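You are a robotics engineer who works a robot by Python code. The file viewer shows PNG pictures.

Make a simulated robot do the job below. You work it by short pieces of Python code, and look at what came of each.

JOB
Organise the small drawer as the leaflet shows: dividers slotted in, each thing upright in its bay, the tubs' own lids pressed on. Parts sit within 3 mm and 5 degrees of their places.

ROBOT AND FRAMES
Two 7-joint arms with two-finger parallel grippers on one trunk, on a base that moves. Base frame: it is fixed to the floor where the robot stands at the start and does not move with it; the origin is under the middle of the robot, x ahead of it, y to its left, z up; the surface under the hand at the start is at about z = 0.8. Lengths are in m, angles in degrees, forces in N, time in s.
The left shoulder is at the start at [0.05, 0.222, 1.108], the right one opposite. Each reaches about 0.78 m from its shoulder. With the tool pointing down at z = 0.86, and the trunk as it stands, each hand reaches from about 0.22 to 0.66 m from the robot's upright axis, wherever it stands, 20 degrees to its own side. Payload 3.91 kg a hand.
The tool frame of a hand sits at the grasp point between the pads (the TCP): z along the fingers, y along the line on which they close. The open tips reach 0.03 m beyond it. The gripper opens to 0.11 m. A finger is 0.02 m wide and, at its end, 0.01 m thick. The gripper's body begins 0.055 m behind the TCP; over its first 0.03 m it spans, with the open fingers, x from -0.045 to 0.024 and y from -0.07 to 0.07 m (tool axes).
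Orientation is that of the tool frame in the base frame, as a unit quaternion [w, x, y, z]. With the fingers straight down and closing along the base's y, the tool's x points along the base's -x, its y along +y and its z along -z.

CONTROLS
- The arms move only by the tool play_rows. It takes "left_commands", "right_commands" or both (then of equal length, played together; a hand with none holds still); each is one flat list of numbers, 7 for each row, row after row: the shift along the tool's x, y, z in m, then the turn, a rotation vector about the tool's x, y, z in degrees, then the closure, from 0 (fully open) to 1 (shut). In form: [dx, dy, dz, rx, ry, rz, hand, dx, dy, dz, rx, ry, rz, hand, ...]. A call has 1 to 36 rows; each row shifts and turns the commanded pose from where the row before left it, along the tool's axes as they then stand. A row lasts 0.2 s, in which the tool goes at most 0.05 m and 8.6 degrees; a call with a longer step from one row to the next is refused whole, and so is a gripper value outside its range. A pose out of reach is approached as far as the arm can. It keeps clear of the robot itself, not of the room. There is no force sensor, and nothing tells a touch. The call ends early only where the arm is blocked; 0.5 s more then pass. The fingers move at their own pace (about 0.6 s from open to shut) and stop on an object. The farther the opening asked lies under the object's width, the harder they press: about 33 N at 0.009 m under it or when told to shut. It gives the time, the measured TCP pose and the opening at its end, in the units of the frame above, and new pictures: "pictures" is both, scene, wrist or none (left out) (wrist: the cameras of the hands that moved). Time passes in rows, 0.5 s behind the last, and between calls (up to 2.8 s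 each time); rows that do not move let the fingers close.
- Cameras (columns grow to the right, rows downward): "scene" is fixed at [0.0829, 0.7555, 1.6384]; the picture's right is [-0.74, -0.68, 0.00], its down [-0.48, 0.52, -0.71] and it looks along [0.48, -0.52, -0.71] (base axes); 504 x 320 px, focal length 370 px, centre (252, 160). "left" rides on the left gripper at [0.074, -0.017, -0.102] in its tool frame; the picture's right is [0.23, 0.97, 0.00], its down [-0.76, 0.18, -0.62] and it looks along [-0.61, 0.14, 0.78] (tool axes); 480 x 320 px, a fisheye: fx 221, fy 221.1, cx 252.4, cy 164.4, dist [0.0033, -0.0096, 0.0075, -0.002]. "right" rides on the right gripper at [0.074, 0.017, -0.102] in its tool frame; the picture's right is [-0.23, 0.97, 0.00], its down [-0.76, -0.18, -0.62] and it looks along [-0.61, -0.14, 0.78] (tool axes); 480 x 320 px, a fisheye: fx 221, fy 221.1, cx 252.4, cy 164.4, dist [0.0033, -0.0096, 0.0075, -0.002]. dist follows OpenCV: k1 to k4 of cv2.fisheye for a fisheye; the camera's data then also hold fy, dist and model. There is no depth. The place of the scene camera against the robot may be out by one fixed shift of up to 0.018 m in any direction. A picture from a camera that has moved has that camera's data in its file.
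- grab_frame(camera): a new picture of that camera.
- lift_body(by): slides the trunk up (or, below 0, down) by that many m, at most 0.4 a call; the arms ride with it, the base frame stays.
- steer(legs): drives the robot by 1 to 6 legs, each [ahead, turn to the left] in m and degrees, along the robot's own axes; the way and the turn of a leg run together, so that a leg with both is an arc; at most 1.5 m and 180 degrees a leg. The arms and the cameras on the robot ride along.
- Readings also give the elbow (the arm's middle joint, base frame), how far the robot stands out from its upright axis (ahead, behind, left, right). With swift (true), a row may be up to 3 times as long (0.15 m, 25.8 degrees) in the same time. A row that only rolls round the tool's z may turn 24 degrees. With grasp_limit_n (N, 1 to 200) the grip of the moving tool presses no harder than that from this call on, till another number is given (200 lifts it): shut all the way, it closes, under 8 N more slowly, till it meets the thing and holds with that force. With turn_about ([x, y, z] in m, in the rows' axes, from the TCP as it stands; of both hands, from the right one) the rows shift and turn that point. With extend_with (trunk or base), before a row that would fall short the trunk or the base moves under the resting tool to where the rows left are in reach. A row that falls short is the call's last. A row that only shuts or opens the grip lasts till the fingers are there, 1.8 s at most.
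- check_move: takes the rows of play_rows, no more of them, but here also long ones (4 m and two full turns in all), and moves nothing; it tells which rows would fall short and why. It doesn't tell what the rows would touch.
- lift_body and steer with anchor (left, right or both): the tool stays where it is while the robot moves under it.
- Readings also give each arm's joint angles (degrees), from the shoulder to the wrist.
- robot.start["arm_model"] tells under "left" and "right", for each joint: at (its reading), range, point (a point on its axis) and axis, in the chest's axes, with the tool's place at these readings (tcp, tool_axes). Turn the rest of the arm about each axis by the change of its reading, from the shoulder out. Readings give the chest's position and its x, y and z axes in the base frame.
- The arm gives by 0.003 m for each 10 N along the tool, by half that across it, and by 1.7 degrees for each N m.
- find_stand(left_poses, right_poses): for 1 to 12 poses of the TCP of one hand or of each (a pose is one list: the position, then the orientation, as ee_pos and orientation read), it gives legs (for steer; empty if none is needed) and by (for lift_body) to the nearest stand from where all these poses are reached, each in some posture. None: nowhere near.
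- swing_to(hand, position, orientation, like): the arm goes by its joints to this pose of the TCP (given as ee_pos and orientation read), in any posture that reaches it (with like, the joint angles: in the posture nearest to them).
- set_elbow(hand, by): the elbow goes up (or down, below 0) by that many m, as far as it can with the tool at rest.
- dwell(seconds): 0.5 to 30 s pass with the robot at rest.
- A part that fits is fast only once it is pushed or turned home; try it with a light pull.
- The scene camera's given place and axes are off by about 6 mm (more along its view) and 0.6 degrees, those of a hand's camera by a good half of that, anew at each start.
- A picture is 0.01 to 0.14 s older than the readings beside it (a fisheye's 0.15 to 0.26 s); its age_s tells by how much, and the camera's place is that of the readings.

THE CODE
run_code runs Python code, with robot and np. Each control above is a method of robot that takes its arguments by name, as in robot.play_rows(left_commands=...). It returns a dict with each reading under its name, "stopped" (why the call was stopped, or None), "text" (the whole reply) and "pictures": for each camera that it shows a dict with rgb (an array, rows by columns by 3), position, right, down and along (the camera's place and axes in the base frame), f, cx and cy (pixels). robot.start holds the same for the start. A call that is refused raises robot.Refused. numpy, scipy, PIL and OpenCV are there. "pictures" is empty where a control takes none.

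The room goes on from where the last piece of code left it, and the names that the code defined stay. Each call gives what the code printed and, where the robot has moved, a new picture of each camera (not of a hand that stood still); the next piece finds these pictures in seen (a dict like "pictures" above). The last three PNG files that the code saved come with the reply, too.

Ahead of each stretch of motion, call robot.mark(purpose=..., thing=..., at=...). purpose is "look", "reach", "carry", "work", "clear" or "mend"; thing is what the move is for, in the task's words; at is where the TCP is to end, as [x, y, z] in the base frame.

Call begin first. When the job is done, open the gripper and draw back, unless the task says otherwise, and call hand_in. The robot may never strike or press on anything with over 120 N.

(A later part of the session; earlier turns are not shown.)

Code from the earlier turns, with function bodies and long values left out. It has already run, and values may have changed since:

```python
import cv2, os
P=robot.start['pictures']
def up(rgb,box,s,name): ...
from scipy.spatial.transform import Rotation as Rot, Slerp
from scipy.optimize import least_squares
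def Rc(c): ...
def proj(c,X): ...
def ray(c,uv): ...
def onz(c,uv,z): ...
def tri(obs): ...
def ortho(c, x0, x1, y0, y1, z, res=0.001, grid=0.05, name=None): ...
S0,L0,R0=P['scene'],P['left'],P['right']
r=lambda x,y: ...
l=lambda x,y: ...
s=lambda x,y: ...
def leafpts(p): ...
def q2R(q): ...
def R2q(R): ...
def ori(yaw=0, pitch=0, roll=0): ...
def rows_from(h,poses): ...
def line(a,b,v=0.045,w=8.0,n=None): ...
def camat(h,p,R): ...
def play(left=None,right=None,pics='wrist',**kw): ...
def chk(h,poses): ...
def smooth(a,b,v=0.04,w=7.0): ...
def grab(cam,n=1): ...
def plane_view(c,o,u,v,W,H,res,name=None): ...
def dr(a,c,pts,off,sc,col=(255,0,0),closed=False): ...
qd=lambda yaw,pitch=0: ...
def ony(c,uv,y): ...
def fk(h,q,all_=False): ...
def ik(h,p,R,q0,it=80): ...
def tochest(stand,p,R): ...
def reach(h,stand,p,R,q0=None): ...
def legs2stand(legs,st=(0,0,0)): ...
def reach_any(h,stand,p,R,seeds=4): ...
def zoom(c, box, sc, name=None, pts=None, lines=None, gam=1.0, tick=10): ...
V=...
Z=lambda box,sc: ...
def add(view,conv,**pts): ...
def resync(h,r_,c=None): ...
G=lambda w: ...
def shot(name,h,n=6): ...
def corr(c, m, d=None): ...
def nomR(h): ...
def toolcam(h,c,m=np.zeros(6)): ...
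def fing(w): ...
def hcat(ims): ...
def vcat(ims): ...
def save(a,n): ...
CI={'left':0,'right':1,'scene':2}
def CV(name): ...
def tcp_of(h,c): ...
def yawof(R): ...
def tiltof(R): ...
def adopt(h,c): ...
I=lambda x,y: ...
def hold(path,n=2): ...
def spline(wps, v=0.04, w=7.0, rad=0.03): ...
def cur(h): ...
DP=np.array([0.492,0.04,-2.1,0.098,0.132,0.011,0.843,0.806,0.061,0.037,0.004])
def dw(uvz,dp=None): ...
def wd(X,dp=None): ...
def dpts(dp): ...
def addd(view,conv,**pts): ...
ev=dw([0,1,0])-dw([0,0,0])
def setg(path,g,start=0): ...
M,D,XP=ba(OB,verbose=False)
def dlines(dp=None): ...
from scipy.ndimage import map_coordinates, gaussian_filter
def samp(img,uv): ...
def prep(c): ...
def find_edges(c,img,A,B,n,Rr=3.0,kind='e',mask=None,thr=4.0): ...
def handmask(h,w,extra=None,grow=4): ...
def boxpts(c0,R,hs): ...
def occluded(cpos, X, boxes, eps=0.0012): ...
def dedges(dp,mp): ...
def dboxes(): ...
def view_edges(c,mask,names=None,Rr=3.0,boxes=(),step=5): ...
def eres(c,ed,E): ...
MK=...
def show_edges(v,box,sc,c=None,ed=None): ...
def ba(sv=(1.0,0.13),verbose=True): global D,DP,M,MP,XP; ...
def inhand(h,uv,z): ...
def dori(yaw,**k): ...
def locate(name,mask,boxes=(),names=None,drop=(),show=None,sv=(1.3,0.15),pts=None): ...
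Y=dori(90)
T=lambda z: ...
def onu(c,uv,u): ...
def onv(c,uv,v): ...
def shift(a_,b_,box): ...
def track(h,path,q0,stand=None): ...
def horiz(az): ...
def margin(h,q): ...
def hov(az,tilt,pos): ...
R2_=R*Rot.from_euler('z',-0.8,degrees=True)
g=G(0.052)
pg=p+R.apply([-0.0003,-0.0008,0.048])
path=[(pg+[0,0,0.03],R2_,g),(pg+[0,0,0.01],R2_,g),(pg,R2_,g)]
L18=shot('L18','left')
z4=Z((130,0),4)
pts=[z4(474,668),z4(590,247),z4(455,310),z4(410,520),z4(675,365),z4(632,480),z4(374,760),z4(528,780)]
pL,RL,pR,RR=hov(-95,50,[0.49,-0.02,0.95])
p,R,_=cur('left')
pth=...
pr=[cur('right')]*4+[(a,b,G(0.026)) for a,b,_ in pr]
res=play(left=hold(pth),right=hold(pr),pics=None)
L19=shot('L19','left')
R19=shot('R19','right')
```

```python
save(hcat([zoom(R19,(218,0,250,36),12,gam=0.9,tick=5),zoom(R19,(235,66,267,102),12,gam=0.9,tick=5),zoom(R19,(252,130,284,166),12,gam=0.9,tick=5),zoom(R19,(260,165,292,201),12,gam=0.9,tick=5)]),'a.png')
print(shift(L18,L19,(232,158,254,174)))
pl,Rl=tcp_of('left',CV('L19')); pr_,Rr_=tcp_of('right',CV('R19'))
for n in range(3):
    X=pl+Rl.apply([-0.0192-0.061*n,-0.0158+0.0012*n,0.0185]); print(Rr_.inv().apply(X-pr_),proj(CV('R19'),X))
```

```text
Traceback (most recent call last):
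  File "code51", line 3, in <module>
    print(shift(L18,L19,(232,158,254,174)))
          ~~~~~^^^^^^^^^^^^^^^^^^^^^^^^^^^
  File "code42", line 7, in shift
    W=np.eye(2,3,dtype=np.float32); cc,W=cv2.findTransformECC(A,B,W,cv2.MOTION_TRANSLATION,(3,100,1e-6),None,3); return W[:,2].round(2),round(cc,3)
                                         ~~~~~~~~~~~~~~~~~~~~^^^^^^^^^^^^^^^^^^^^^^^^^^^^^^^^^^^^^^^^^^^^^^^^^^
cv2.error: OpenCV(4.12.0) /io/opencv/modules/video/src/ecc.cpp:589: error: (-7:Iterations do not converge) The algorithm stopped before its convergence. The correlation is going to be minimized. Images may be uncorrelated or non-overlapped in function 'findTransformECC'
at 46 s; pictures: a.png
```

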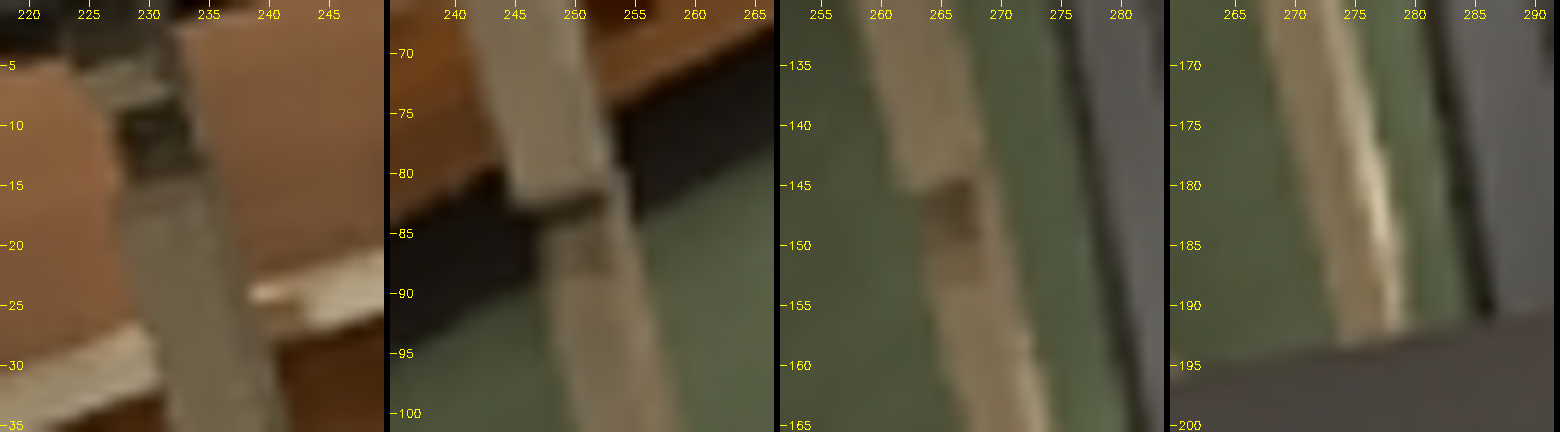

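```python
pl,Rl=tcp_of('left',CV('L19')); pr_,Rr_=tcp_of('right',CV('R19'))
for n in range(3):
    X=pl+Rl.apply([-0.0192-0.061*n,-0.0158+0.0012*n,0.0185]); print(Rr_.inv().apply(X-pr_),proj(CV('R19'),X))
for z in(0.062,0.066,0.070):
    q=inhand('right',[(228.6,11),(249.1,84.8),(265,149.3),(231,32),(242,72),(249.7,100),(259,135),(265.8,162),(272.8,190)],z); print(z,(q[:,:2]*1000).round(1).tolist(),np.diff(q[:3,0]).round(4))
```

```text
[0.0746 0.0013 0.0686] [[230.073   13.1236]]
[0.0136 0.0014 0.0698] [[250.4133  87.1066]]
[-0.0474  0.0015  0.071 ] [[265.8856 147.4635]]
0.062 [[76.2, 1.2], [18.2, 1.5], [-43.0, 1.1], [60.7, -1.1], [29.4, -1.2], [5.8, -1.0], [-27.3, -0.9], [-57.3, -1.0], [-95.4, -1.1]] [-0.058  -0.0612]
0.066 [[76.3, 0.9], [16.9, 1.2], [-45.8, 0.7], [60.5, -1.5], [28.4, -1.6], [4.3, -1.4], [-29.6, -1.3], [-60.4, -1.4], [-99.4, -1.5]] [-0.0594 -0.0627]
0.07 [[76.5, 0.6], [15.7, 0.8], [-48.6, 0.4], [60.3, -1.9], [27.4, -2.0], [2.7, -1.8], [-32.0, -1.7], [-63.5, -1.8], [-103.5, -1.9]] [-0.0608 -0.0642]
at 46 s; pictures: none, as the robot has not moved
```

```python
p,R,g=cur('right'); R2_=R*Rot.from_euler('y',0.4,degrees=True)
pg=p+R.apply([-0.001,0.001,0.061]); az_=R.apply([0,0,1])
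robot.mark(purpose='mend',thing='fallen long divider',at=list(pg))
res=play(right=[(pg-0.04*az_,R2_,g),(pg-0.018*az_,R2_,g),(pg-0.005*az_,R2_,g),(pg,R2_,g)],pics=None)
res=play(right=[(pg,R2_,1.0)],pics=None,grasp_limit_n=15)
R20=shot('R20','right'); L20=shot('L20','left')
save(hcat([zoom(R20,(180,0,340,220),4,gam=0.8),zoom(L20,(160,40,340,220),4,gam=0.8)]),'a.png'); print(res['left_width'])
```

```text
right t 47.1 pos [0.585, -0.0555, 0.956] err mm [-0.2  0.5  0.4] rot err [-0.08  0.33  0.34] w 0.0266 j [75.9, 31.5, -86.1, 95.1, -71.9, 59.7, -141.1]
right t 49.3 pos [0.5849, -0.056, 0.9559] err mm [-0.3 -0.   0.3] rot err [ 0.27 -0.01  0.22] w 0.0045 j [75.8, 31.7, -86.1, 95.2, -71.9, 59.5, -141.3]
R20 cam-derived minus cmd (mm) [-0.9 -0.7 -1.4] rot [-27.42 -34.21  98.65]
L20 cam-derived minus cmd (mm) [-0.6 -1.3  0.6] rot [-32.78 -26.31  74.04]
0.0312
at 49 s; pictures: scene, right, a.png
```

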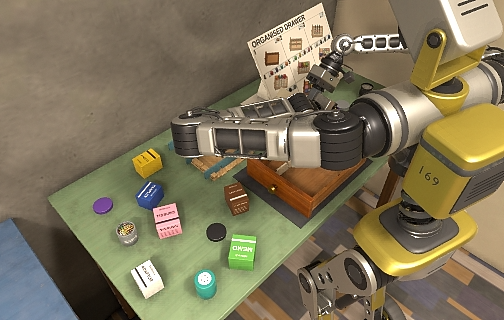

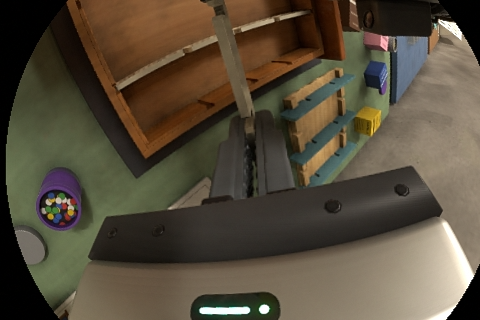

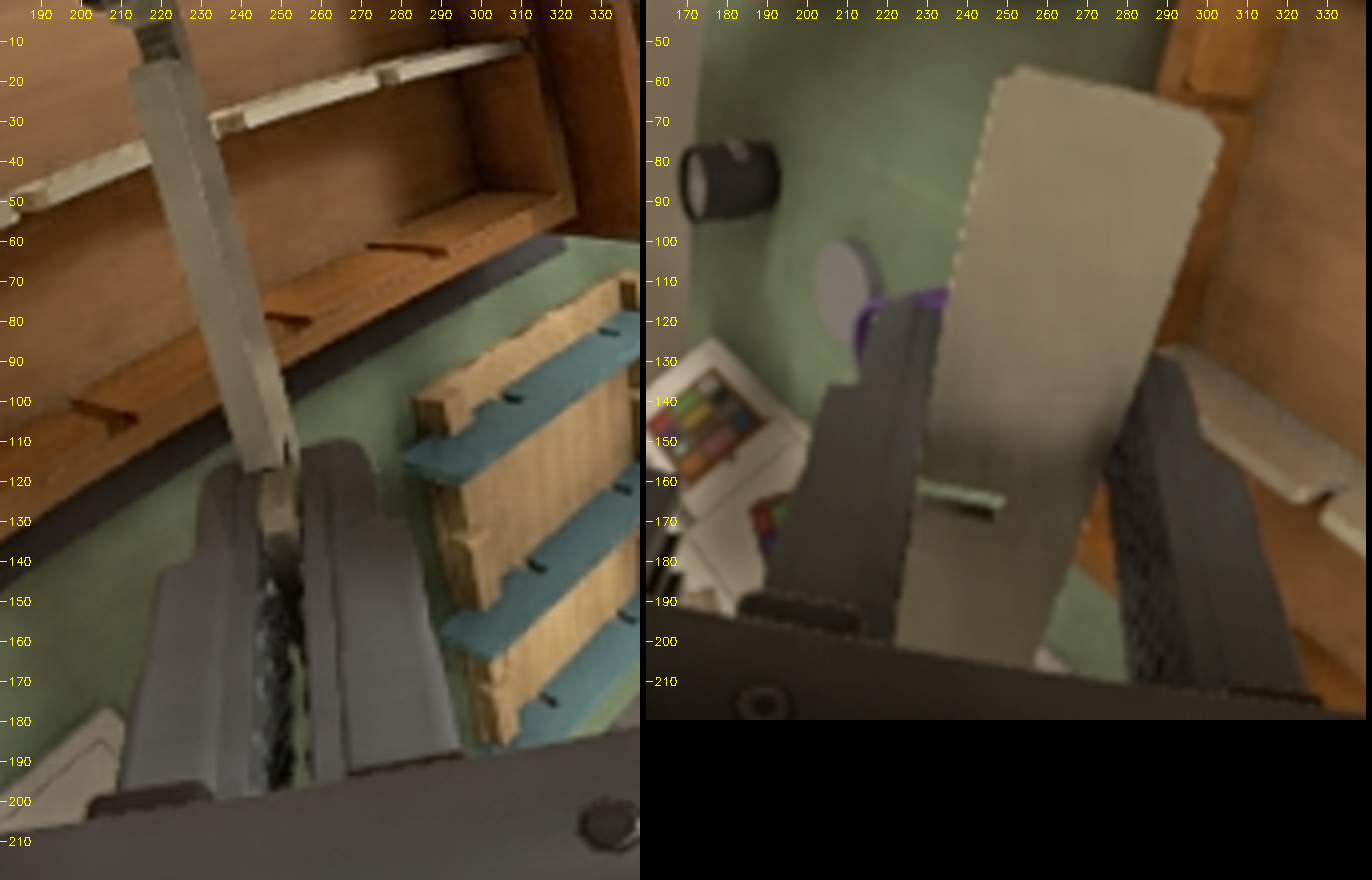

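```python
p,R,_=cur('left'); g=G(0.055); az_=R.apply([0,0,1])
robot.mark(purpose='clear',thing='fallen long divider',at=list(p-0.05*az_))
res=play(left=[(p,R,g)],pics=None); print(res['right_width'])
t1=(XP['t1R']+XP['t1L'])/2; print(wd(t1),wd(XP['t1R']),wd(XP['t1L'])); t1g=t1-0.02*ev; t1g[2]=0
YL=dori(90)
pth=spline([(p,R,g),(p-0.04*az_,R,g),(p-0.04*az_+[0.05,0.1,0.01],Slerp([0,1],Rot.concatenate([R,YL]))(0.3),g),(t1g+[-0.02,0,0.92],Slerp([0,1],Rot.concatenate([R,YL]))(0.9),g),(t1g+[0,0,0.89],YL,g)],v=0.04,w=7.5)
pth=[(a,b,g if i<6 else G(0.02)) for i,(a,b,_) in enumerate(pth)]
YR=dori(-90); TR=lambda z,u=-0.0406,v=-0.017:(dw([u,v,z]),YR,1.0)
pr0,Rr0,_=cur('right')
pr=[cur('right')]*4+spline([cur('right'),(TR(0.93)[0]+[0.02,-0.02,0],Slerp([0,1],Rot.concatenate([Rr0,YR]))(0.9),1.0),TR(0.905),TR(0.892)],v=0.03,w=7.0)
print(len(pth),len(pr)); n=max(len(pth),len(pr))
print(robot.check_move(left_commands=rows_from('left',pth+[pth[-1]]*(n-len(pth))),right_commands=rows_from('right',pr+[pr[-1]]*(n-len(pr))))['text'])
print([np.round(wd(a+b.apply([0.152,0,0.038])),3).tolist() for a,b,_ in pr[::2]]); print([round(float((a+b.apply([-0.118,0,0.038]))[2]),3) for a,b,_ in pr])
```

```text
left t 49.8 pos [0.4911, -0.0216, 0.9521] err mm [ 1.1 -1.6  2.1] rot err [-0.13 -0.53  0.06] w 0.0553 j [73.9, 47.9, -99.3, 134.3, -132.1, 35.3, -65.2]
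0.0045
[0.1884 0.1614 0.8362] [0.189  0.0599 0.8363] [0.1877 0.2629 0.8361]
16 19
every row is in reach
[[-0.056, -0.063, 0.927], [-0.056, -0.063, 0.927], [-0.059, -0.052, 0.929], [-0.068, -0.013, 0.932], [-0.071, 0.023, 0.932], [-0.068, 0.055, 0.929], [-0.06, 0.083, 0.922], [-0.05, 0.104, 0.911], [-0.04, 0.12, 0.894], [-0.041, 0.135, 0.854]]
[0.926, 0.926, 0.926, 0.926, 0.922, 0.915, 0.908, 0.903, 0.898, 0.893, 0.89, 0.887, 0.886, 0.885, 0.885, 0.885, 0.883, 0.869, 0.854]
at 50 s; pictures: scene, left
```

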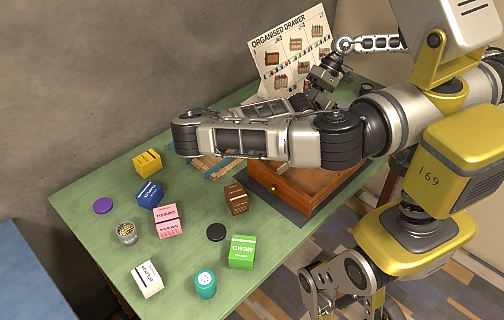

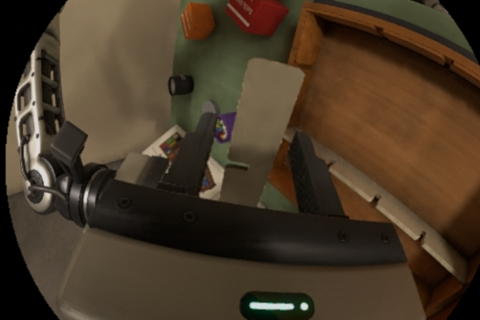

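```python
pr[-1]=TR(0.896); pr[-2]=(pr[-2][0]+[0,0,0.002],)+tuple(pr[-2][1:])
robot.mark(purpose='carry',thing='long divider',at=list(TR(0.846)[0]))
res=play(left=hold(pth),right=hold(pr),pics=None)
R21=shot('R21','right'); L21=shot('L21','left')
MRD=handmask('right',0.005,[[(240,120),(257,116),(226,0),(205,0)]])
c=locate('R21',MRD)
zoom(c,(40,0,400,230),4,'a.png',gam=0.7,lines=dlines());
```

```text
left t 54.1 pos [0.6896, 0.1756, 0.8925] err mm [1.8 0.4 2.5] rot err [ 0.16 -0.33  0.21] w 0.0203 j [85.6, 54.3, -102.6, 101.9, -96.5, 74.6, -23.2]
right t 54.1 pos [0.4521, 0.0261, 0.8958] err mm [-0.4 -0.  -0.2] rot err [-0.16  0.17 -0.11] w 0.0045 j [84.1, 6.2, -104.2, 114.7, -101.5, 79.2, 2.6]
R21 cam-derived minus cmd (mm) [-0.4  0.8  0.3] rot [-27.33 -34.8   98.75]
L21 cam-derived minus cmd (mm) [1.  0.4 2.6] rot [-32.18 -26.    73.5 ]
R21 d [-0.01  0.07  2.11 -0.1  -0.13 -0.09] sd [0.64 0.39 0.32 0.12 0.14 0.12] {'oF': (31, -0.0), 'oN': (33, -0.3), 'iN': (28, 0.5), 'gN1': (4, 0.3), 'gN2': (4, -0.2)}
  TCP in drawer [-0.042  -0.0179  0.8951] yaw -89.99 tilt [-0.19  0.4 ]
at 54 s; pictures: scene, right, left, a.png
```

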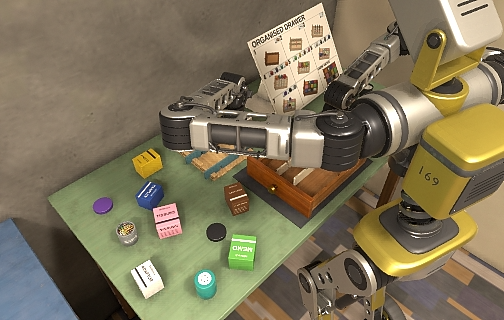

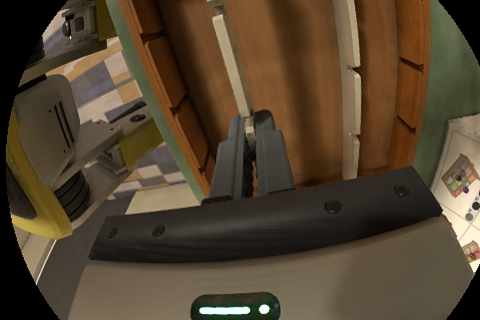

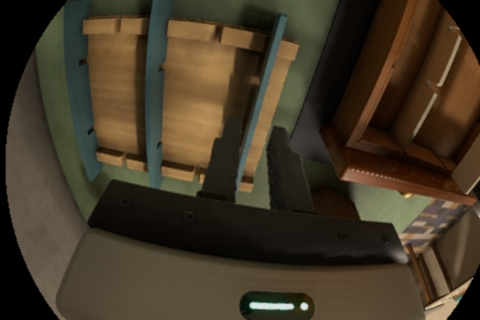

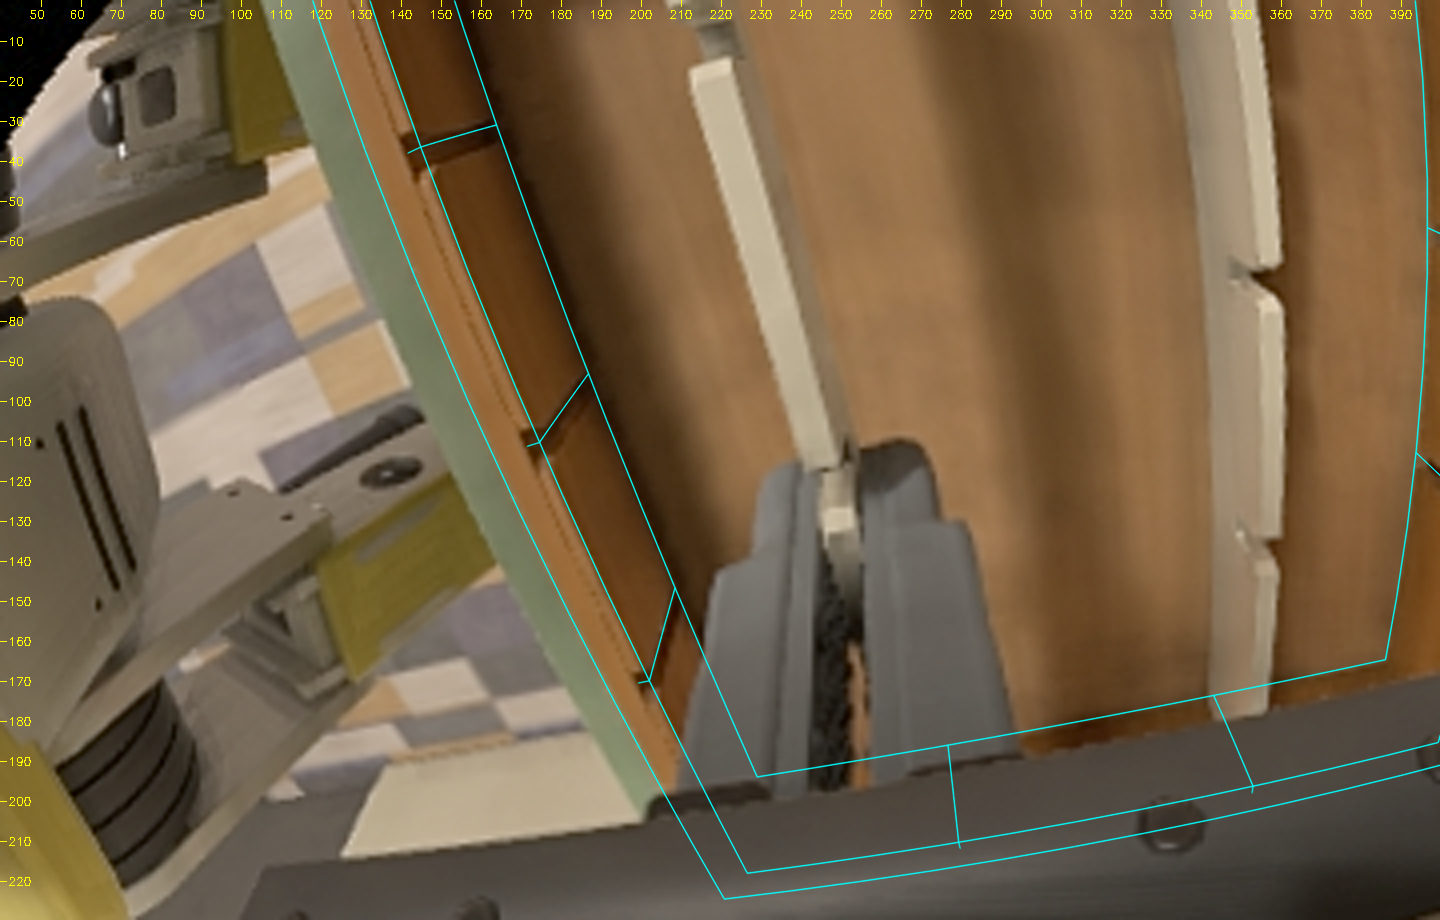

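```python
zz=Z((40,0),4)
save(hcat([zoom(R21,(130,20,200,125),6,gam=0.6),zoom(R21,(385,45,440,145),6,gam=0.6),zoom(R21,(200,0,265,140),5,gam=0.8)]),'a.png')
img=prep(R21); tc=toolcam('right',P['right'],M[1])
for z in(0.004,0.007,0.010):
    q=inhand('right',[(217.3,17),(249.3,127),(246.2,115)],z); o=[]
    for y,zz_ in((-0.0025,z),(0.0025,z),(0.0025,z+0.0315)):
        e=find_edges(tc,img,np.array([0.026,y,zz_]),np.array([0.07,y,zz_]),12,2.5,thr=2); w=onz(tc,e[:,1:3],zz_); k=np.polyfit(w[:,0],w[:,1],1); o.append((round(k[0]*57.3,2),round(np.polyval(k,0.048)*1000,2)))
    print(z,(q[:,:2]*1000).round(1).tolist(),round((q[0,0]-q[1,0])*1000,1),o)
print(wd(onz(c,[(357.5,70.5),(357,138.5),(354,35)],0.8403)))
```

```text
0.004 [[72.2, 0.7], [13.2, 0.8], [20.5, 1.0]] 59.1 [(np.float64(0.11), np.float64(-2.18)), (np.float64(0.39), np.float64(2.74)), (np.float64(0.24), np.float64(2.77))]
0.007 [[72.3, 0.3], [11.6, 0.4], [19.1, 0.6]] 60.8 [(np.float64(0.09), np.float64(-2.67)), (np.float64(0.38), np.float64(2.39)), (np.float64(0.22), np.float64(2.51))]
0.01 [[72.4, -0.1], [10.0, 0.0], [17.7, 0.2]] 62.5 [(np.float64(0.14), np.float64(-3.17)), (np.float64(0.4), np.float64(2.03)), (np.float64(0.23), np.float64(2.25))]
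[[ 0.0423 -0.0004  0.8403]
 [ 0.0421 -0.0627  0.8403]
 [ 0.0415  0.0272  0.8403]]
at 54 s; pictures: a.png
```

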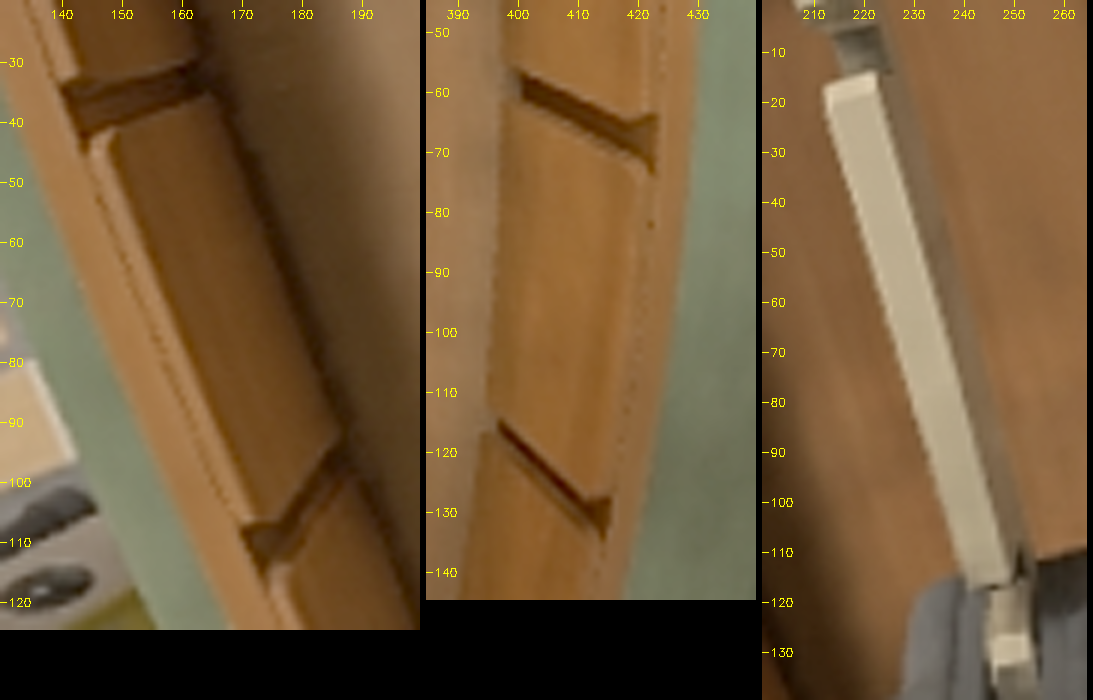

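```python
dp_=dpts(DP); gp=[(dp_['@gbN2'],(141.6,40)),(dp_['@gbN1'],(172,111)),(dp_['@gbF1'],(422.8,68.7)),(dp_['@gbF0'],(415,131))]
c=locate('R21',MRD,pts=gp,drop=['gN0','gN1','gN2']); print((proj(c,[q[0] for q in gp])-[q[1] for q in gp]).round(1).tolist())
print(wd(onz(c,[(357.5,70.5),(357,138.5),(354,35)],0.8403)))
adopt('right',c)
YR=dori(-90+0.2); TR=lambda z,u=-0.0406,v=-0.0156:(dw([u,v,z]),YR,1.0)
robot.mark(purpose='work',thing='long divider',at=list(TR(0.846)[0]))
res=play(right=hold([TR(0.890),TR(0.887),TR(0.884),TR(0.879)]),pics=None)
R22=shot('R22','right'); c=locate('R22',MRD)
print('in hand',shift(R21,R22,(208,8,226,30)),shift(R21,R22,(240,108,256,136)))
L22=grab('left',4)
save(hcat([zoom(c,(90,0,450,220),3,gam=0.7),zoom(L22,(380,20,480,200),4,gam=0.7)]),'a.png')
```

```text
R21 d [ 0.36 -0.55  1.43 -0.12 -0.28 -0.1 ] sd [0.78 0.38 0.34 0.13 0.17 0.12] {'oF': (31, 0.0), 'oN': (33, -0.3), 'iN': (28, 0.4)}
  TCP in drawer [-0.0418 -0.0171  0.8952] yaw -90.07 tilt [-0.18  0.52]
[[0.2, -1.0], [-0.3, 1.0], [-0.5, -0.1], [-0.7, 0.2]]
[[ 0.0424  0.0003  0.8403]
 [ 0.0421 -0.0619  0.8403]
 [ 0.0417  0.0279  0.8403]]
adopt: shift [-1.2 -0.  -0.8] rot [-0.18  0.52 -0.07]
right t 55.5 pos [0.453, 0.0284, 0.8796] err mm [0.4 0.9 0.6] rot err [ 0.15 -0.81  0.01] w 0.0045 j [82.6, 5.7, -106.1, 113.7, -104.5, 77.7, 2.8]
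R22 cam-derived minus cmd (mm) [-1.2  0.6  0.9] rot [-27.85 -33.89  99.  ]
R22 d [ 0.54  0.85  1.75  0.05 -0.36 -0.26] sd [0.84 0.37 0.35 0.11 0.19 0.16] {'oF': (28, -0.1), 'oN': (36, -0.4), 'iN': (29, 0.6), 'gN1': (5, 0.2), 'gN2': (5, -0.2)}
  TCP in drawer [-0.041  -0.0166  0.8788] yaw -89.67 tilt [ 0.16 -0.28]
in hand (array([ 0.43, -0.13], dtype=float32), 0.967) (array([0.23, 0.04], dtype=float32), 0.992)
at 56 s; pictures: scene, right, a.png
```

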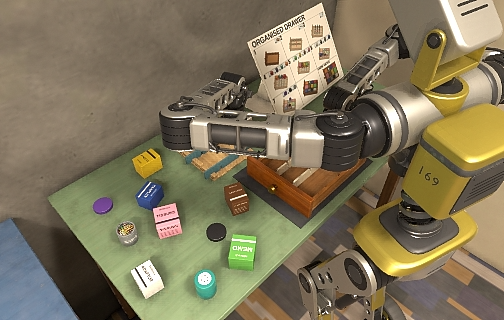

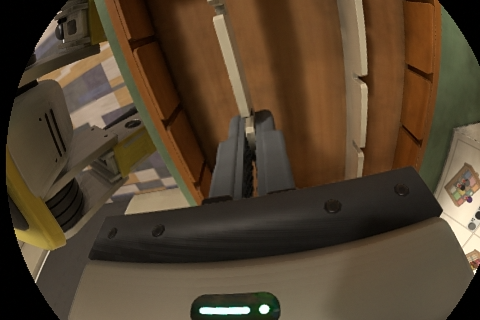

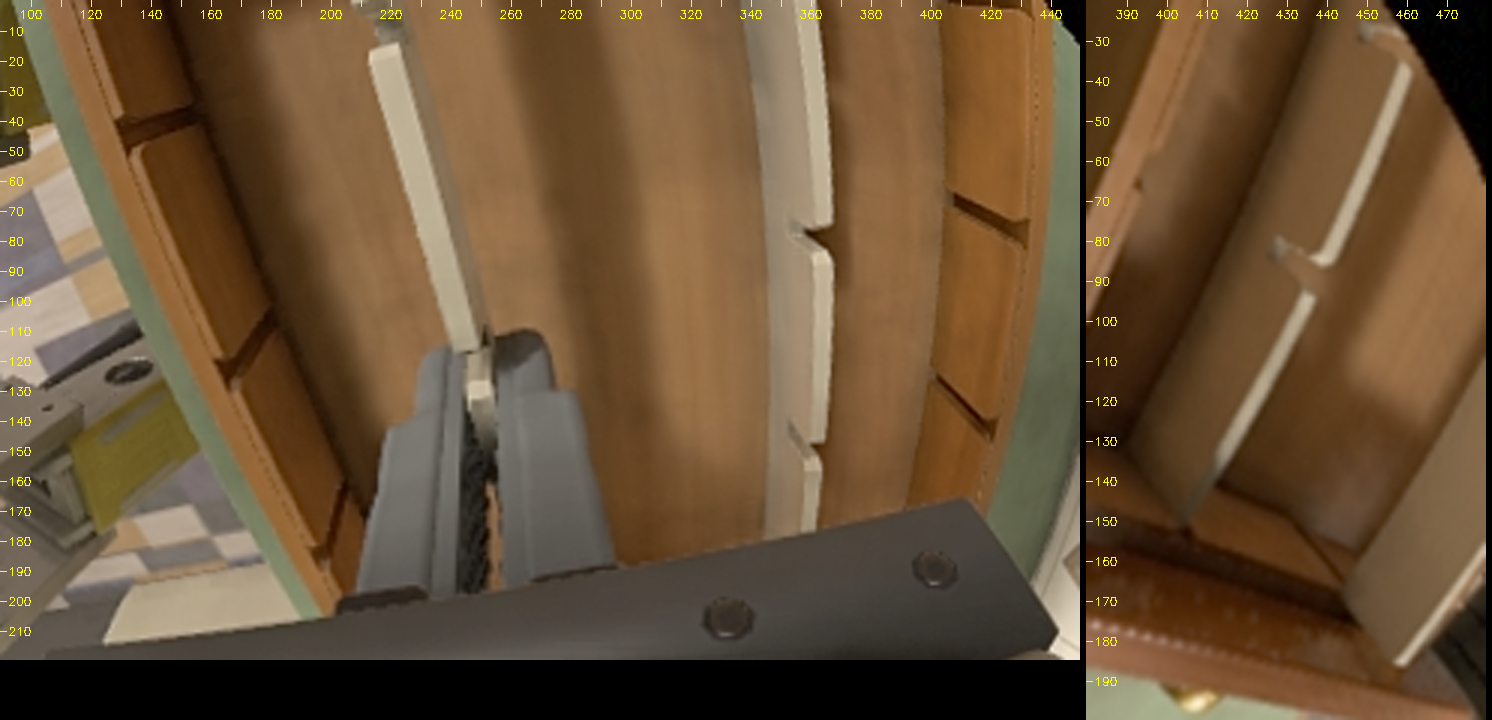

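```python
res=play(right=hold([TR(0.872),TR(0.865)],1),pics=None)
R23=shot('R23','right'); s1=shift(R21,R23,(208,8,226,30)); print('in hand',s1,shift(R21,R23,(240,108,256,136)))
if abs(s1[0][0])<0.9:
    res=play(right=hold([TR(0.856),TR(0.849),TR(0.8445)]),pics=None)
    R24=shot('R24','right'); print('in hand',shift(R21,R24,(208,8,226,30)),shift(R21,R24,(240,108,256,136))); c=locate('R24',MRD)
    L24=grab('left',4)
    save(hcat([zoom(c,(90,0,450,220),3,gam=0.7),zoom(L24,(380,20,480,200),4,gam=0.7)]),'a.png')
```

```text
right t 56.3 pos [0.4548, 0.0274, 0.8668] err mm [ 2.2 -0.1  1.8] rot err [-0.01 -0.65  0.01] w 0.0045 j [81.1, 5.4, -107.7, 112.5, -106.2, 76.6, 2.4]
R23 cam-derived minus cmd (mm) [-0.2  0.5  1.9] rot [-27.87 -33.97  98.91]
in hand (array([ 0.44, -0.18], dtype=float32), 0.964) (array([0.24, 0.07], dtype=float32), 0.99)
right t 57.3 pos [0.4548, 0.0299, 0.8469] err mm [2.2 2.4 2.4] rot err [ 0.39 -0.57  0.01] w 0.0045 j [79.0, 5.2, -109.7, 110.8, -108.7, 74.7, 2.0]
R24 cam-derived minus cmd (mm) [-0.9 -0.8  3.4] rot [-27.41 -33.71  98.9 ]
in hand (array([ 0.47, -0.09], dtype=float32), 0.967) (array([0.37, 0.45], dtype=float32), 0.948)
R24 d [-0.34 -0.84  2.18 -0.08 -0.05  0.07] sd [0.45 0.34 0.22 0.12 0.11 0.11] {'oF': (25, 0.0), 'oN': (34, -0.4), 'iN': (34, 0.3), 'gN1': (7, 0.5), 'gN2': (7, -0.4)}
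  TCP in drawer [-0.0408 -0.0164  0.8451] yaw -89.65 tilt [ 0.31 -0.53]
at 57 s; pictures: scene, right, a.png
```

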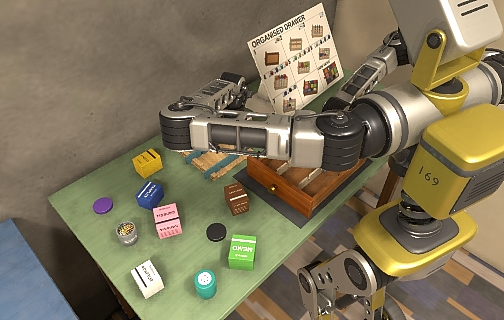

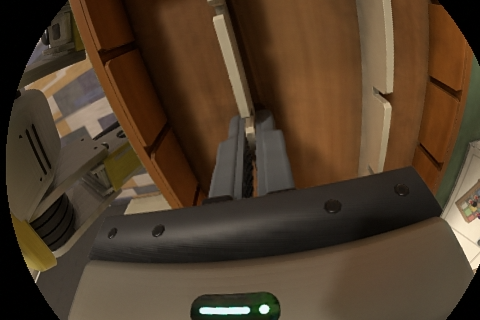

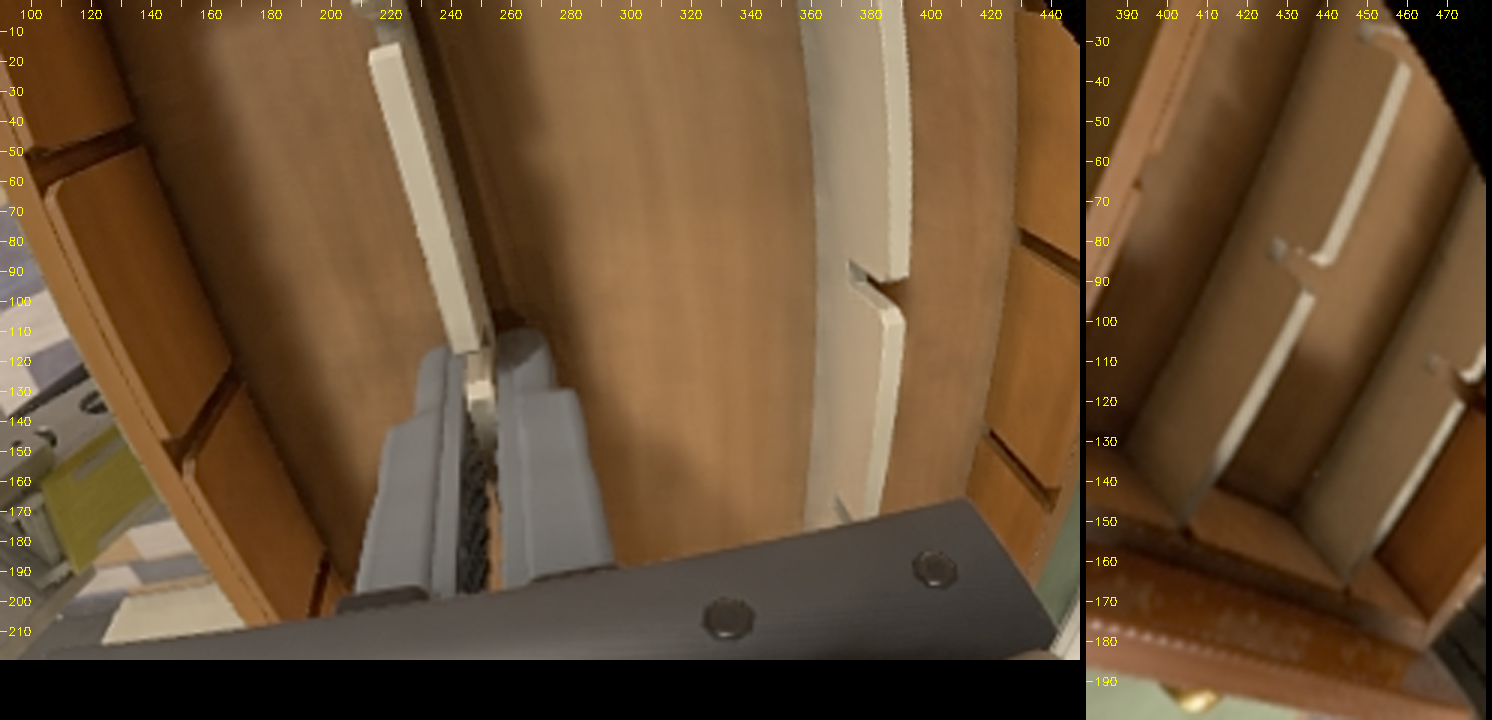

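```python
ZT=0.8013
def shape_samples(kind,p,cpos,sel=None,dens=8):
    # returns points, tangents and the selection used
    Xs=[];Ts=[]
    if kind=='box':
        x,y,yaw,a,b,h,z0=p[:7]; R=Rot.from_euler('z',yaw,degrees=True)
        if len(p)>7: R=Rot.from_rotvec([p[7],p[8],0],degrees=True)*R
        Rm=R.as_matrix(); c0=np.array([x,y,z0+h/2]); hs=np.array([a,b,h])/2
        if sel is None:
            o=Rm.T@(cpos-c0); sel=[]
            for ax in range(3):
                i,j=[k for k in range(3) if k!=ax]
                for si in(-1,1):
                    for sj in(-1,1):
                        fi=si*o[i]-hs[i]; fj=sj*o[j]-hs[j]; nn=np.linalg.norm(o)
                        if fi>0.12*nn and (fj>0.12*nn or fj<0.01*nn) or fj>0.12*nn and (fi>0.12*nn or fi<0.01*nn) or (fi>0)!=(fj>0) and max(fi,fj)>0.06*nn: sel.append((ax,i,j,si,sj))
        t=np.linspace(-0.8,0.8,dens)
        for ax,i,j,si,sj in sel:
            q=np.zeros((dens,3)); q[:,ax]=t*hs[ax]; q[:,i]=si*hs[i]; q[:,j]=sj*hs[j]; Xs.append(q@Rm.T+c0); Ts.append(np.tile(Rm[:,ax],(dens,1)))
    else:
        x,y,r,h,z0=p[:5]; d=cpos[:2]-[x,y]; ph=np.arctan2(d[1],d[0]); al=np.arccos(min(0.999,r/np.linalg.norm(d)))
        if sel is None: sel=(ph,al,np.linalg.norm(d)>r*1.3)
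        def ring(an,z): Xs.append(np.c_[x+r*np.cos(an),y+r*np.sin(an),np.full(len(an),z)]); Ts.append(np.c_[-np.sin(an),np.cos(an),0*an])
        ring(sel[0]+np.linspace(sel[1],2*np.pi-sel[1],3*dens) if kind=='cyl' else np.linspace(0,2*np.pi,4*dens,endpoint=False),z0+h)
        if sel[2]:
            ring(sel[0]+np.linspace(-0.9,0.9,2*dens)*sel[1],z0)
            if h>0.02:
                for sg in(-1,1):
                    an=ph+sg*al; Xs.append(np.c_[np.full(dens,x+r*np.cos(an)),np.full(dens,y+r*np.sin(an)),z0+h*np.linspace(0.15,0.85,dens)]); Ts.append(np.tile([0,0,1.],(dens,1)))
    return np.vstack(Xs),np.vstack(Ts),sel
def edges_at(c,img,X,T_,Rr,mask,thr=5):
    uv=proj(c,X); tg=proj(c,X+T_*1e-4)-uv; tg/=np.linalg.norm(tg,axis=1)[:,None]+1e-12; nr=np.c_[-tg[:,1],tg[:,0]]
    s_=np.arange(-Rr-0.5,Rr+0.51,0.25); G_=uv[:,None,None,:]+s_[None,:,None,None]*nr[:,None,None,:]+np.array([-.8,0,.8])[None,None,:,None]*tg[:,None,None,:]
    pr=samp(img,G_).mean(2); g=np.linalg.norm((pr[:,4:]-pr[:,:-4]),axis=2); ss=s_[2:-2]; H,W=img.shape[:2]; idx=[];o=[]
    for i in range(len(X)):
        u,v=uv[i]
        if not(2<u<W-3 and 2<v<H-3) or (mask is not None and mask[int(v),int(u)]): continue
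        j=np.argmax(g[i]*np.exp(-0.5*(ss/(1.0*Rr))**2))
        if j==0 or j==len(ss)-1 or g[i,j]<thr: continue
        lo=max(0,j-5);hi=min(len(ss),j+6); w=np.maximum(g[i,lo:hi]-0.6*g[i,lo:hi].max(),0); d=(w*ss[lo:hi]).sum()/w.sum(); idx.append(i); o.append(np.r_[uv[i]+d*nr[i],nr[i]])
    return np.array(idx,int),np.array(o).reshape(-1,4)
def prepc(c):
    a=(c['rgb']/255.)**0.7*255; m=a.mean(2,keepdims=True); return gaussian_filter(m*0.6+(a-m)*1.6,(0.4,0.4,0))
def fitshape(kind,p0,sig,views,Rs=(4,3,2,1.5),boxes=(),dens=8):
    # views: list of (camera, mask); sig: prior sd per parameter (0 = fixed)
    p0=np.array(p0,float); sig=np.array(sig,float); fr=sig>0; x=np.zeros(fr.sum()); imgs=[prepc(c) for c,_ in views]
    def pp(x): p=p0.copy(); p[fr]+=x*sig[fr]; return p
    for Rr in Rs:
        ob=[]
        for (c,mk),img in zip(views,imgs):
            X,T_,sel=shape_samples(kind,pp(x),c['position'],dens=dens); idx,o=edges_at(c,img,X,T_,Rr,mk)
            if len(boxes) and len(idx): ok=~occluded(c['position'],X[idx],boxes); idx,o=idx[ok],o[ok]
            ob.append((sel,idx,o))
        def f(x,rep=False):
            out=[((proj(c,shape_samples(kind,pp(x),c['position'],sel,dens)[0][idx])-o[:,:2])*o[:,2:]).sum(1)/0.5 if len(idx) else np.zeros(0) for (c,_),(sel,idx,o) in zip(views,ob)]
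            return out if rep else np.concatenate(out+[x])
        r_=least_squares(f,x,loss='cauchy',f_scale=1.5); x=r_.x
    sd=np.zeros(len(p0)); sd[fr]=np.sqrt(np.diag(np.linalg.inv(r_.jac.T@r_.jac+1e-9*np.eye(len(x)))))*sig[fr]
    return pp(x),sd,ob,[(len(e),round(float(np.median(np.abs(e))*0.5),2)) if len(e) else 0 for e in f(x,True)]
def showshape(kind,p,c,ob=None,size=260,pad=8):
    X,_,_=shape_samples(kind,p,c['position'],dens=14); uv=proj(c,X); m=(uv.min(0)+uv.max(0))/2; r=int((uv.max(0)-uv.min(0)).max()/2+pad); H,W=c['rgb'].shape[:2]
    x0=int(np.clip(m[0]-r,0,W-2*r)); y0=int(np.clip(m[1]-r,0,H-2*r)); sc=size/(2*r)
    a=zoom(c,(x0,y0,x0+2*r,y0+2*r),sc,gam=0.7,tick=0)
    for q in (uv-[x0,y0]+0.5)*sc-0.5: cv2.circle(a,(int(q[0]*16),int(q[1]*16)),16,(0,255,255),-1,cv2.LINE_AA,4)
    return a
V['S0']=('scene',S0)
cs=CV('S1'); ortho(cs,0.36,0.93,0.24,0.68,0.853,res=0.0006,grid=0.02,name='a.png')
ortho(CV('R3'),0.33,0.66,-0.53,-0.12,0.853,res=0.0006,grid=0.02,name='b.png');
```

```text
at 57 s; pictures: a.png, b.png
```

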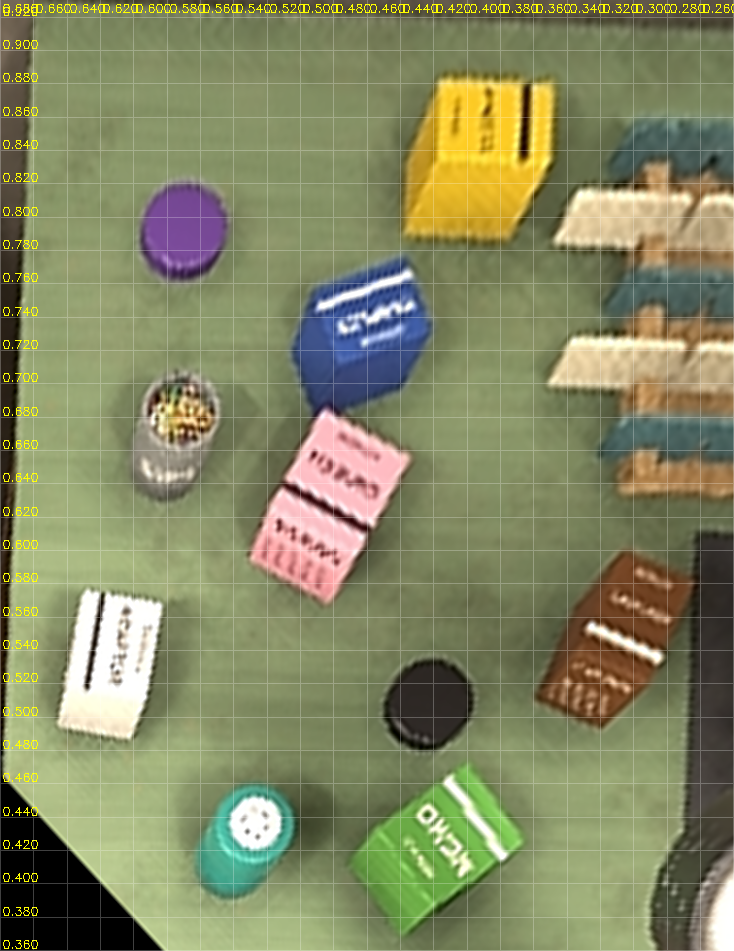

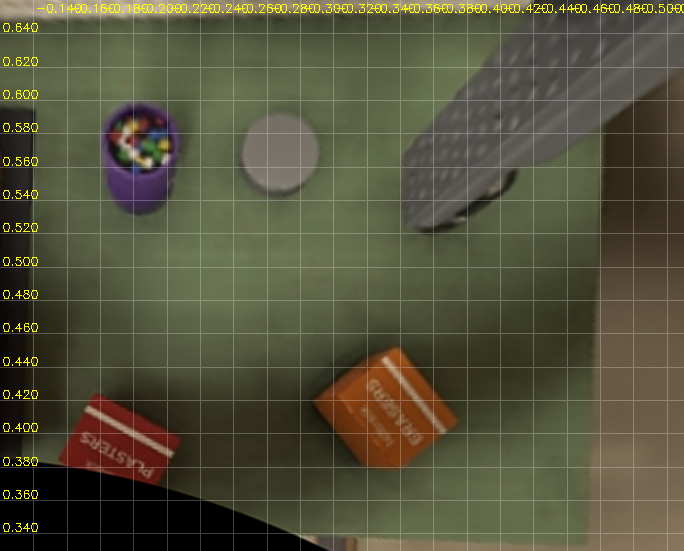

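```python
def z2(c,X,z): return onz(c,proj(c,X),z)[0]
pl_=z2(cs,[0.793,0.569,0.853],0.812); bl_=z2(cs,[0.509,0.422,0.853],0.812); gl_=z2(CV('R3'),[0.569,-0.289,0.853],0.812)
bt=tri([(CV('L3'),(62,120)),(CV('L19'),(172.5,86))]); print(bt)
TH={'yellow':('box',[0.859,0.3815,-2,0.05,0.066,0.053,ZT],['S1','L3','R19']),'blue':('box',[0.744,0.457,20,0.046,0.061,0.053,ZT],['S1','L3','R19']),
'pink':('box',[0.644,0.474,-29,0.064,0.06,0.053,ZT],['S1','L3']),'brown':('box',[0.563,0.296,-25,0.065,0.047,0.053,ZT],['S1','L3','L0','R0']),
'green':('box',[0.428,0.409,-53,0.066,0.06,0.053,ZT],['S1','L3','L0']),'white':('box',[0.542,0.609,-7,0.062,0.047,0.053,ZT],['S1','L3','L0']),
'red':('box',[0.391,-0.192,-26.5,0.045,0.059,0.053,ZT],['R0','R2','R3','L3','L0']),'orange':('box',[0.415,-0.359,-52,0.045,0.058,0.053,ZT],['R0','R2','R3','L3','L0']),
'teal':('cyl',[0.436,0.527,0.022,0.053,ZT],['S1','L3','L0']),'grey':('cyl',[0.685,0.570,0.022,0.053,ZT],['S1','L3']),'purple':('cyl',[0.576,-0.205,0.022,0.053,ZT],['R0','R3','L3','L0','R19']),
'black':('cyl',[bt[0][0],bt[0][1],0.022,0.05,ZT],['L0','L3','L19']),
'purple lid':('cyl',[pl_[0],pl_[1],0.025,0.011,ZT],['S1','L3']),'black lid':('cyl',[bl_[0],bl_[1],0.025,0.011,ZT],['S1','L3']),'grey lid':('cyl',[gl_[0],gl_[1],0.025,0.011,ZT],['R0','R3','R19','L3'])}
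MK['R19']=handmask('right',0.027); MK['L19']=handmask('left',0.031)
SG={'box':[0.01,0.01,5,0.005,0.005,0.01,0],'cyl':[0.01,0.01,0.003,0.01,0]}
FIT={}; ims=[]
for k,(kind,p0,vs) in TH.items():
    p,sd,ob,q=fitshape(kind,p0,SG[kind],[(CV(v),MK.get(v)) for v in vs]); FIT[k]=p; print(k,p.round(4),(sd*1000).round(1)[[0,1,-4,-3,-2]],q)
    ims.append(hcat([showshape(kind,p,CV(v),size=180) for v in vs[:2]]))
save(vcat([hcat(ims[i:i+4]) for i in range(0,len(ims),4)]),'a.png')
```

```text
(array([ 0.5645, -0.4001,  0.8472]), [array([0.1, 0.1]), array([-0.1, -0.2])])
yellow [ 0.8588  0.3822 -4.0203  0.0474  0.0686  0.0495  0.8013] [0.3 0.2 0.6 0.5 0.3] [(72, 0.17), (6, 0.04), (70, 0.17)]
blue [ 0.7473  0.4533 19.8347  0.0423  0.0601  0.0432  0.8013] [0.3 0.2 0.6 0.4 0.3] [(67, 0.28), (72, 0.16), (72, 0.31)]
pink [  0.6435   0.4751 -28.5083   0.0685   0.0603   0.0465   0.8013] [0.2 0.2 0.4 0.4 0.5] [(56, 0.21), (56, 0.11)]
brown [  0.5601   0.299  -24.336    0.0675   0.0479   0.0515   0.8013] [0.2 0.2 0.3 0.3 0.3] [(66, 0.12), (56, 0.13), (61, 0.16), (40, 0.17)]
green [  0.4306   0.4089 -54.5225   0.0671   0.0578   0.0494   0.8013] [0.2 0.2 0.4 0.4 0.4] [(56, 0.12), (46, 0.28), (24, 0.1)]
white [  0.5467   0.6132 -10.2028   0.0596   0.0536   0.0451   0.8013] [0.3 0.5 0.4 1.1 0.5] [(40, 0.2), (56, 0.34), (39, 0.24)]
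red [  0.3908  -0.1912 -28.4917   0.0481   0.06     0.0471   0.8013] [0.1 0.1 0.2 0.2 0.3] [(39, 0.16), (55, 0.2), (21, 0.19), (67, 0.14), (69, 0.31)]
orange [  0.4163  -0.3628 -51.7634   0.0484   0.0597   0.043    0.8013] [0.1 0.2 0.3 0.2 0.3] [(72, 0.29), (56, 0.12), (71, 0.22), (67, 0.47), (30, 0.71)]
teal [0.4337 0.5293 0.0223 0.053  0.8013] [0.2 0.2 0.2 0.2 0.6] [(53, 0.32), (36, 0.17), (56, 0.45)]
grey [0.6861 0.5711 0.0223 0.0442 0.8013] [0.4 0.3 0.3 0.3 0.7] [(55, 0.31), (56, 0.42)]
purple [ 0.5797 -0.2046  0.0229  0.0436  0.8013] [0.2 0.1 0.1 0.1 0.4] [(54, 0.27), (56, 0.31), (56, 0.17), (37, 0.17), (54, 0.61)]
black [ 0.5644 -0.4072  0.0217  0.0455  0.8013] [0.3 0.6 0.6 0.2 0.4] [(56, 0.14), (56, 0.6), (56, 0.2)]
purple lid [0.833  0.5598 0.0258 0.0101 0.8013] [0.4 0.3 0.3 0.3 0.7] [(40, 0.11), (40, 0.11)]
black lid [0.533  0.4033 0.0268 0.0078 0.8013] [0.3 0.2 0.2 0.2 0.7] [(40, 0.1), (40, 0.14)]
grey lid [ 0.5979 -0.3033  0.025   0.0065  0.8013] [0.2 0.3 0.3 0.2 0.7] [(27, 0.19), (40, 0.37), (36, 0.48), (40, 0.3)]
at 57 s; pictures: a.png
```

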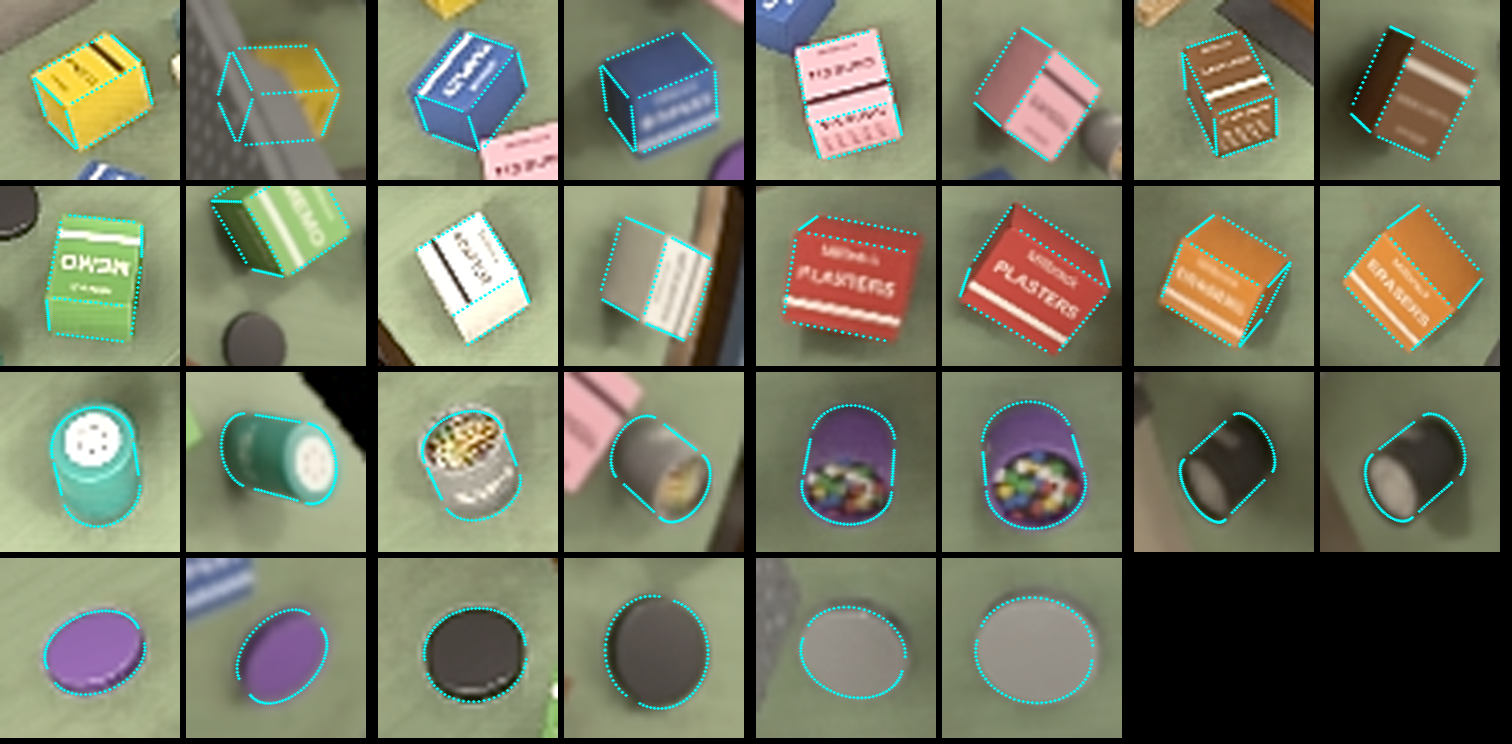

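```python
c=locate('L21',handmask('left',0.02),names=['matF','matL','bF','pL'])
def teal_fit(c,p0,mask,sig=(0.004,0.004,2,0.0005,0.003,0.001,0.002)):
    p,sd,ob,q=fitshape('box',p0,sig,[(c,mask)],Rs=(3,2,1.5),dens=14); return p,q
save(hcat([zoom(L21,(260,0,310,60),8,gam=0.7,tick=5),zoom(L21,(215,150,265,210),8,gam=0.7,tick=5),zoom(L21,(130,150,180,210),8,gam=0.7,tick=5)]),'a.png')
def top_line(h,c,z,x0,x1,yc=0.0,Rr=3,th=0.005):
    img=prepc(c); tc=toolcam(h,P[h],M[CI[h]]); sg=1 if h=='left' else -1
    # the silhouette edge of the top face, on the side away from the camera
    y=yc+sg*th/2; e=find_edges(tc,img,np.array([x0,y,z]),np.array([x1,y,z]),16,Rr,thr=3); w=onz(tc,e[:,1:3],z); k=np.polyfit(w[:,0],w[:,1],1); r_=w[:,1]-np.polyval(k,w[:,0]); ok=np.abs(r_)<max(0.0002,2*np.median(np.abs(r_))); k=np.polyfit(w[ok,0],w[ok,1],1)
    return k[1]-sg*th/2,np.degrees(k[0]),int(ok.sum())
p,R=tcp_of('left',c); z=p[2]-0.8362; print(z,top_line('left',L21,z,-0.04,0.075))
```

```text
L21 d [ 3.47  0.43 13.87 -0.03  0.05 -0.02] sd [0.49 0.45 1.39 0.14 0.15 0.08] {'matF': (21, -0.1), 'matL': (3, 1.1), 'bF': (19, 0.1), 'pL': (26, 0.0)}
  TCP in drawer [0.1846 0.1499 0.882 ] yaw 90.08 tilt [ 0.05 -0.38]
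0.04575566352670335 (np.float64(-0.0011084514584048966), np.float64(0.22154672363760206), 16)
at 57 s; pictures: a.png
```

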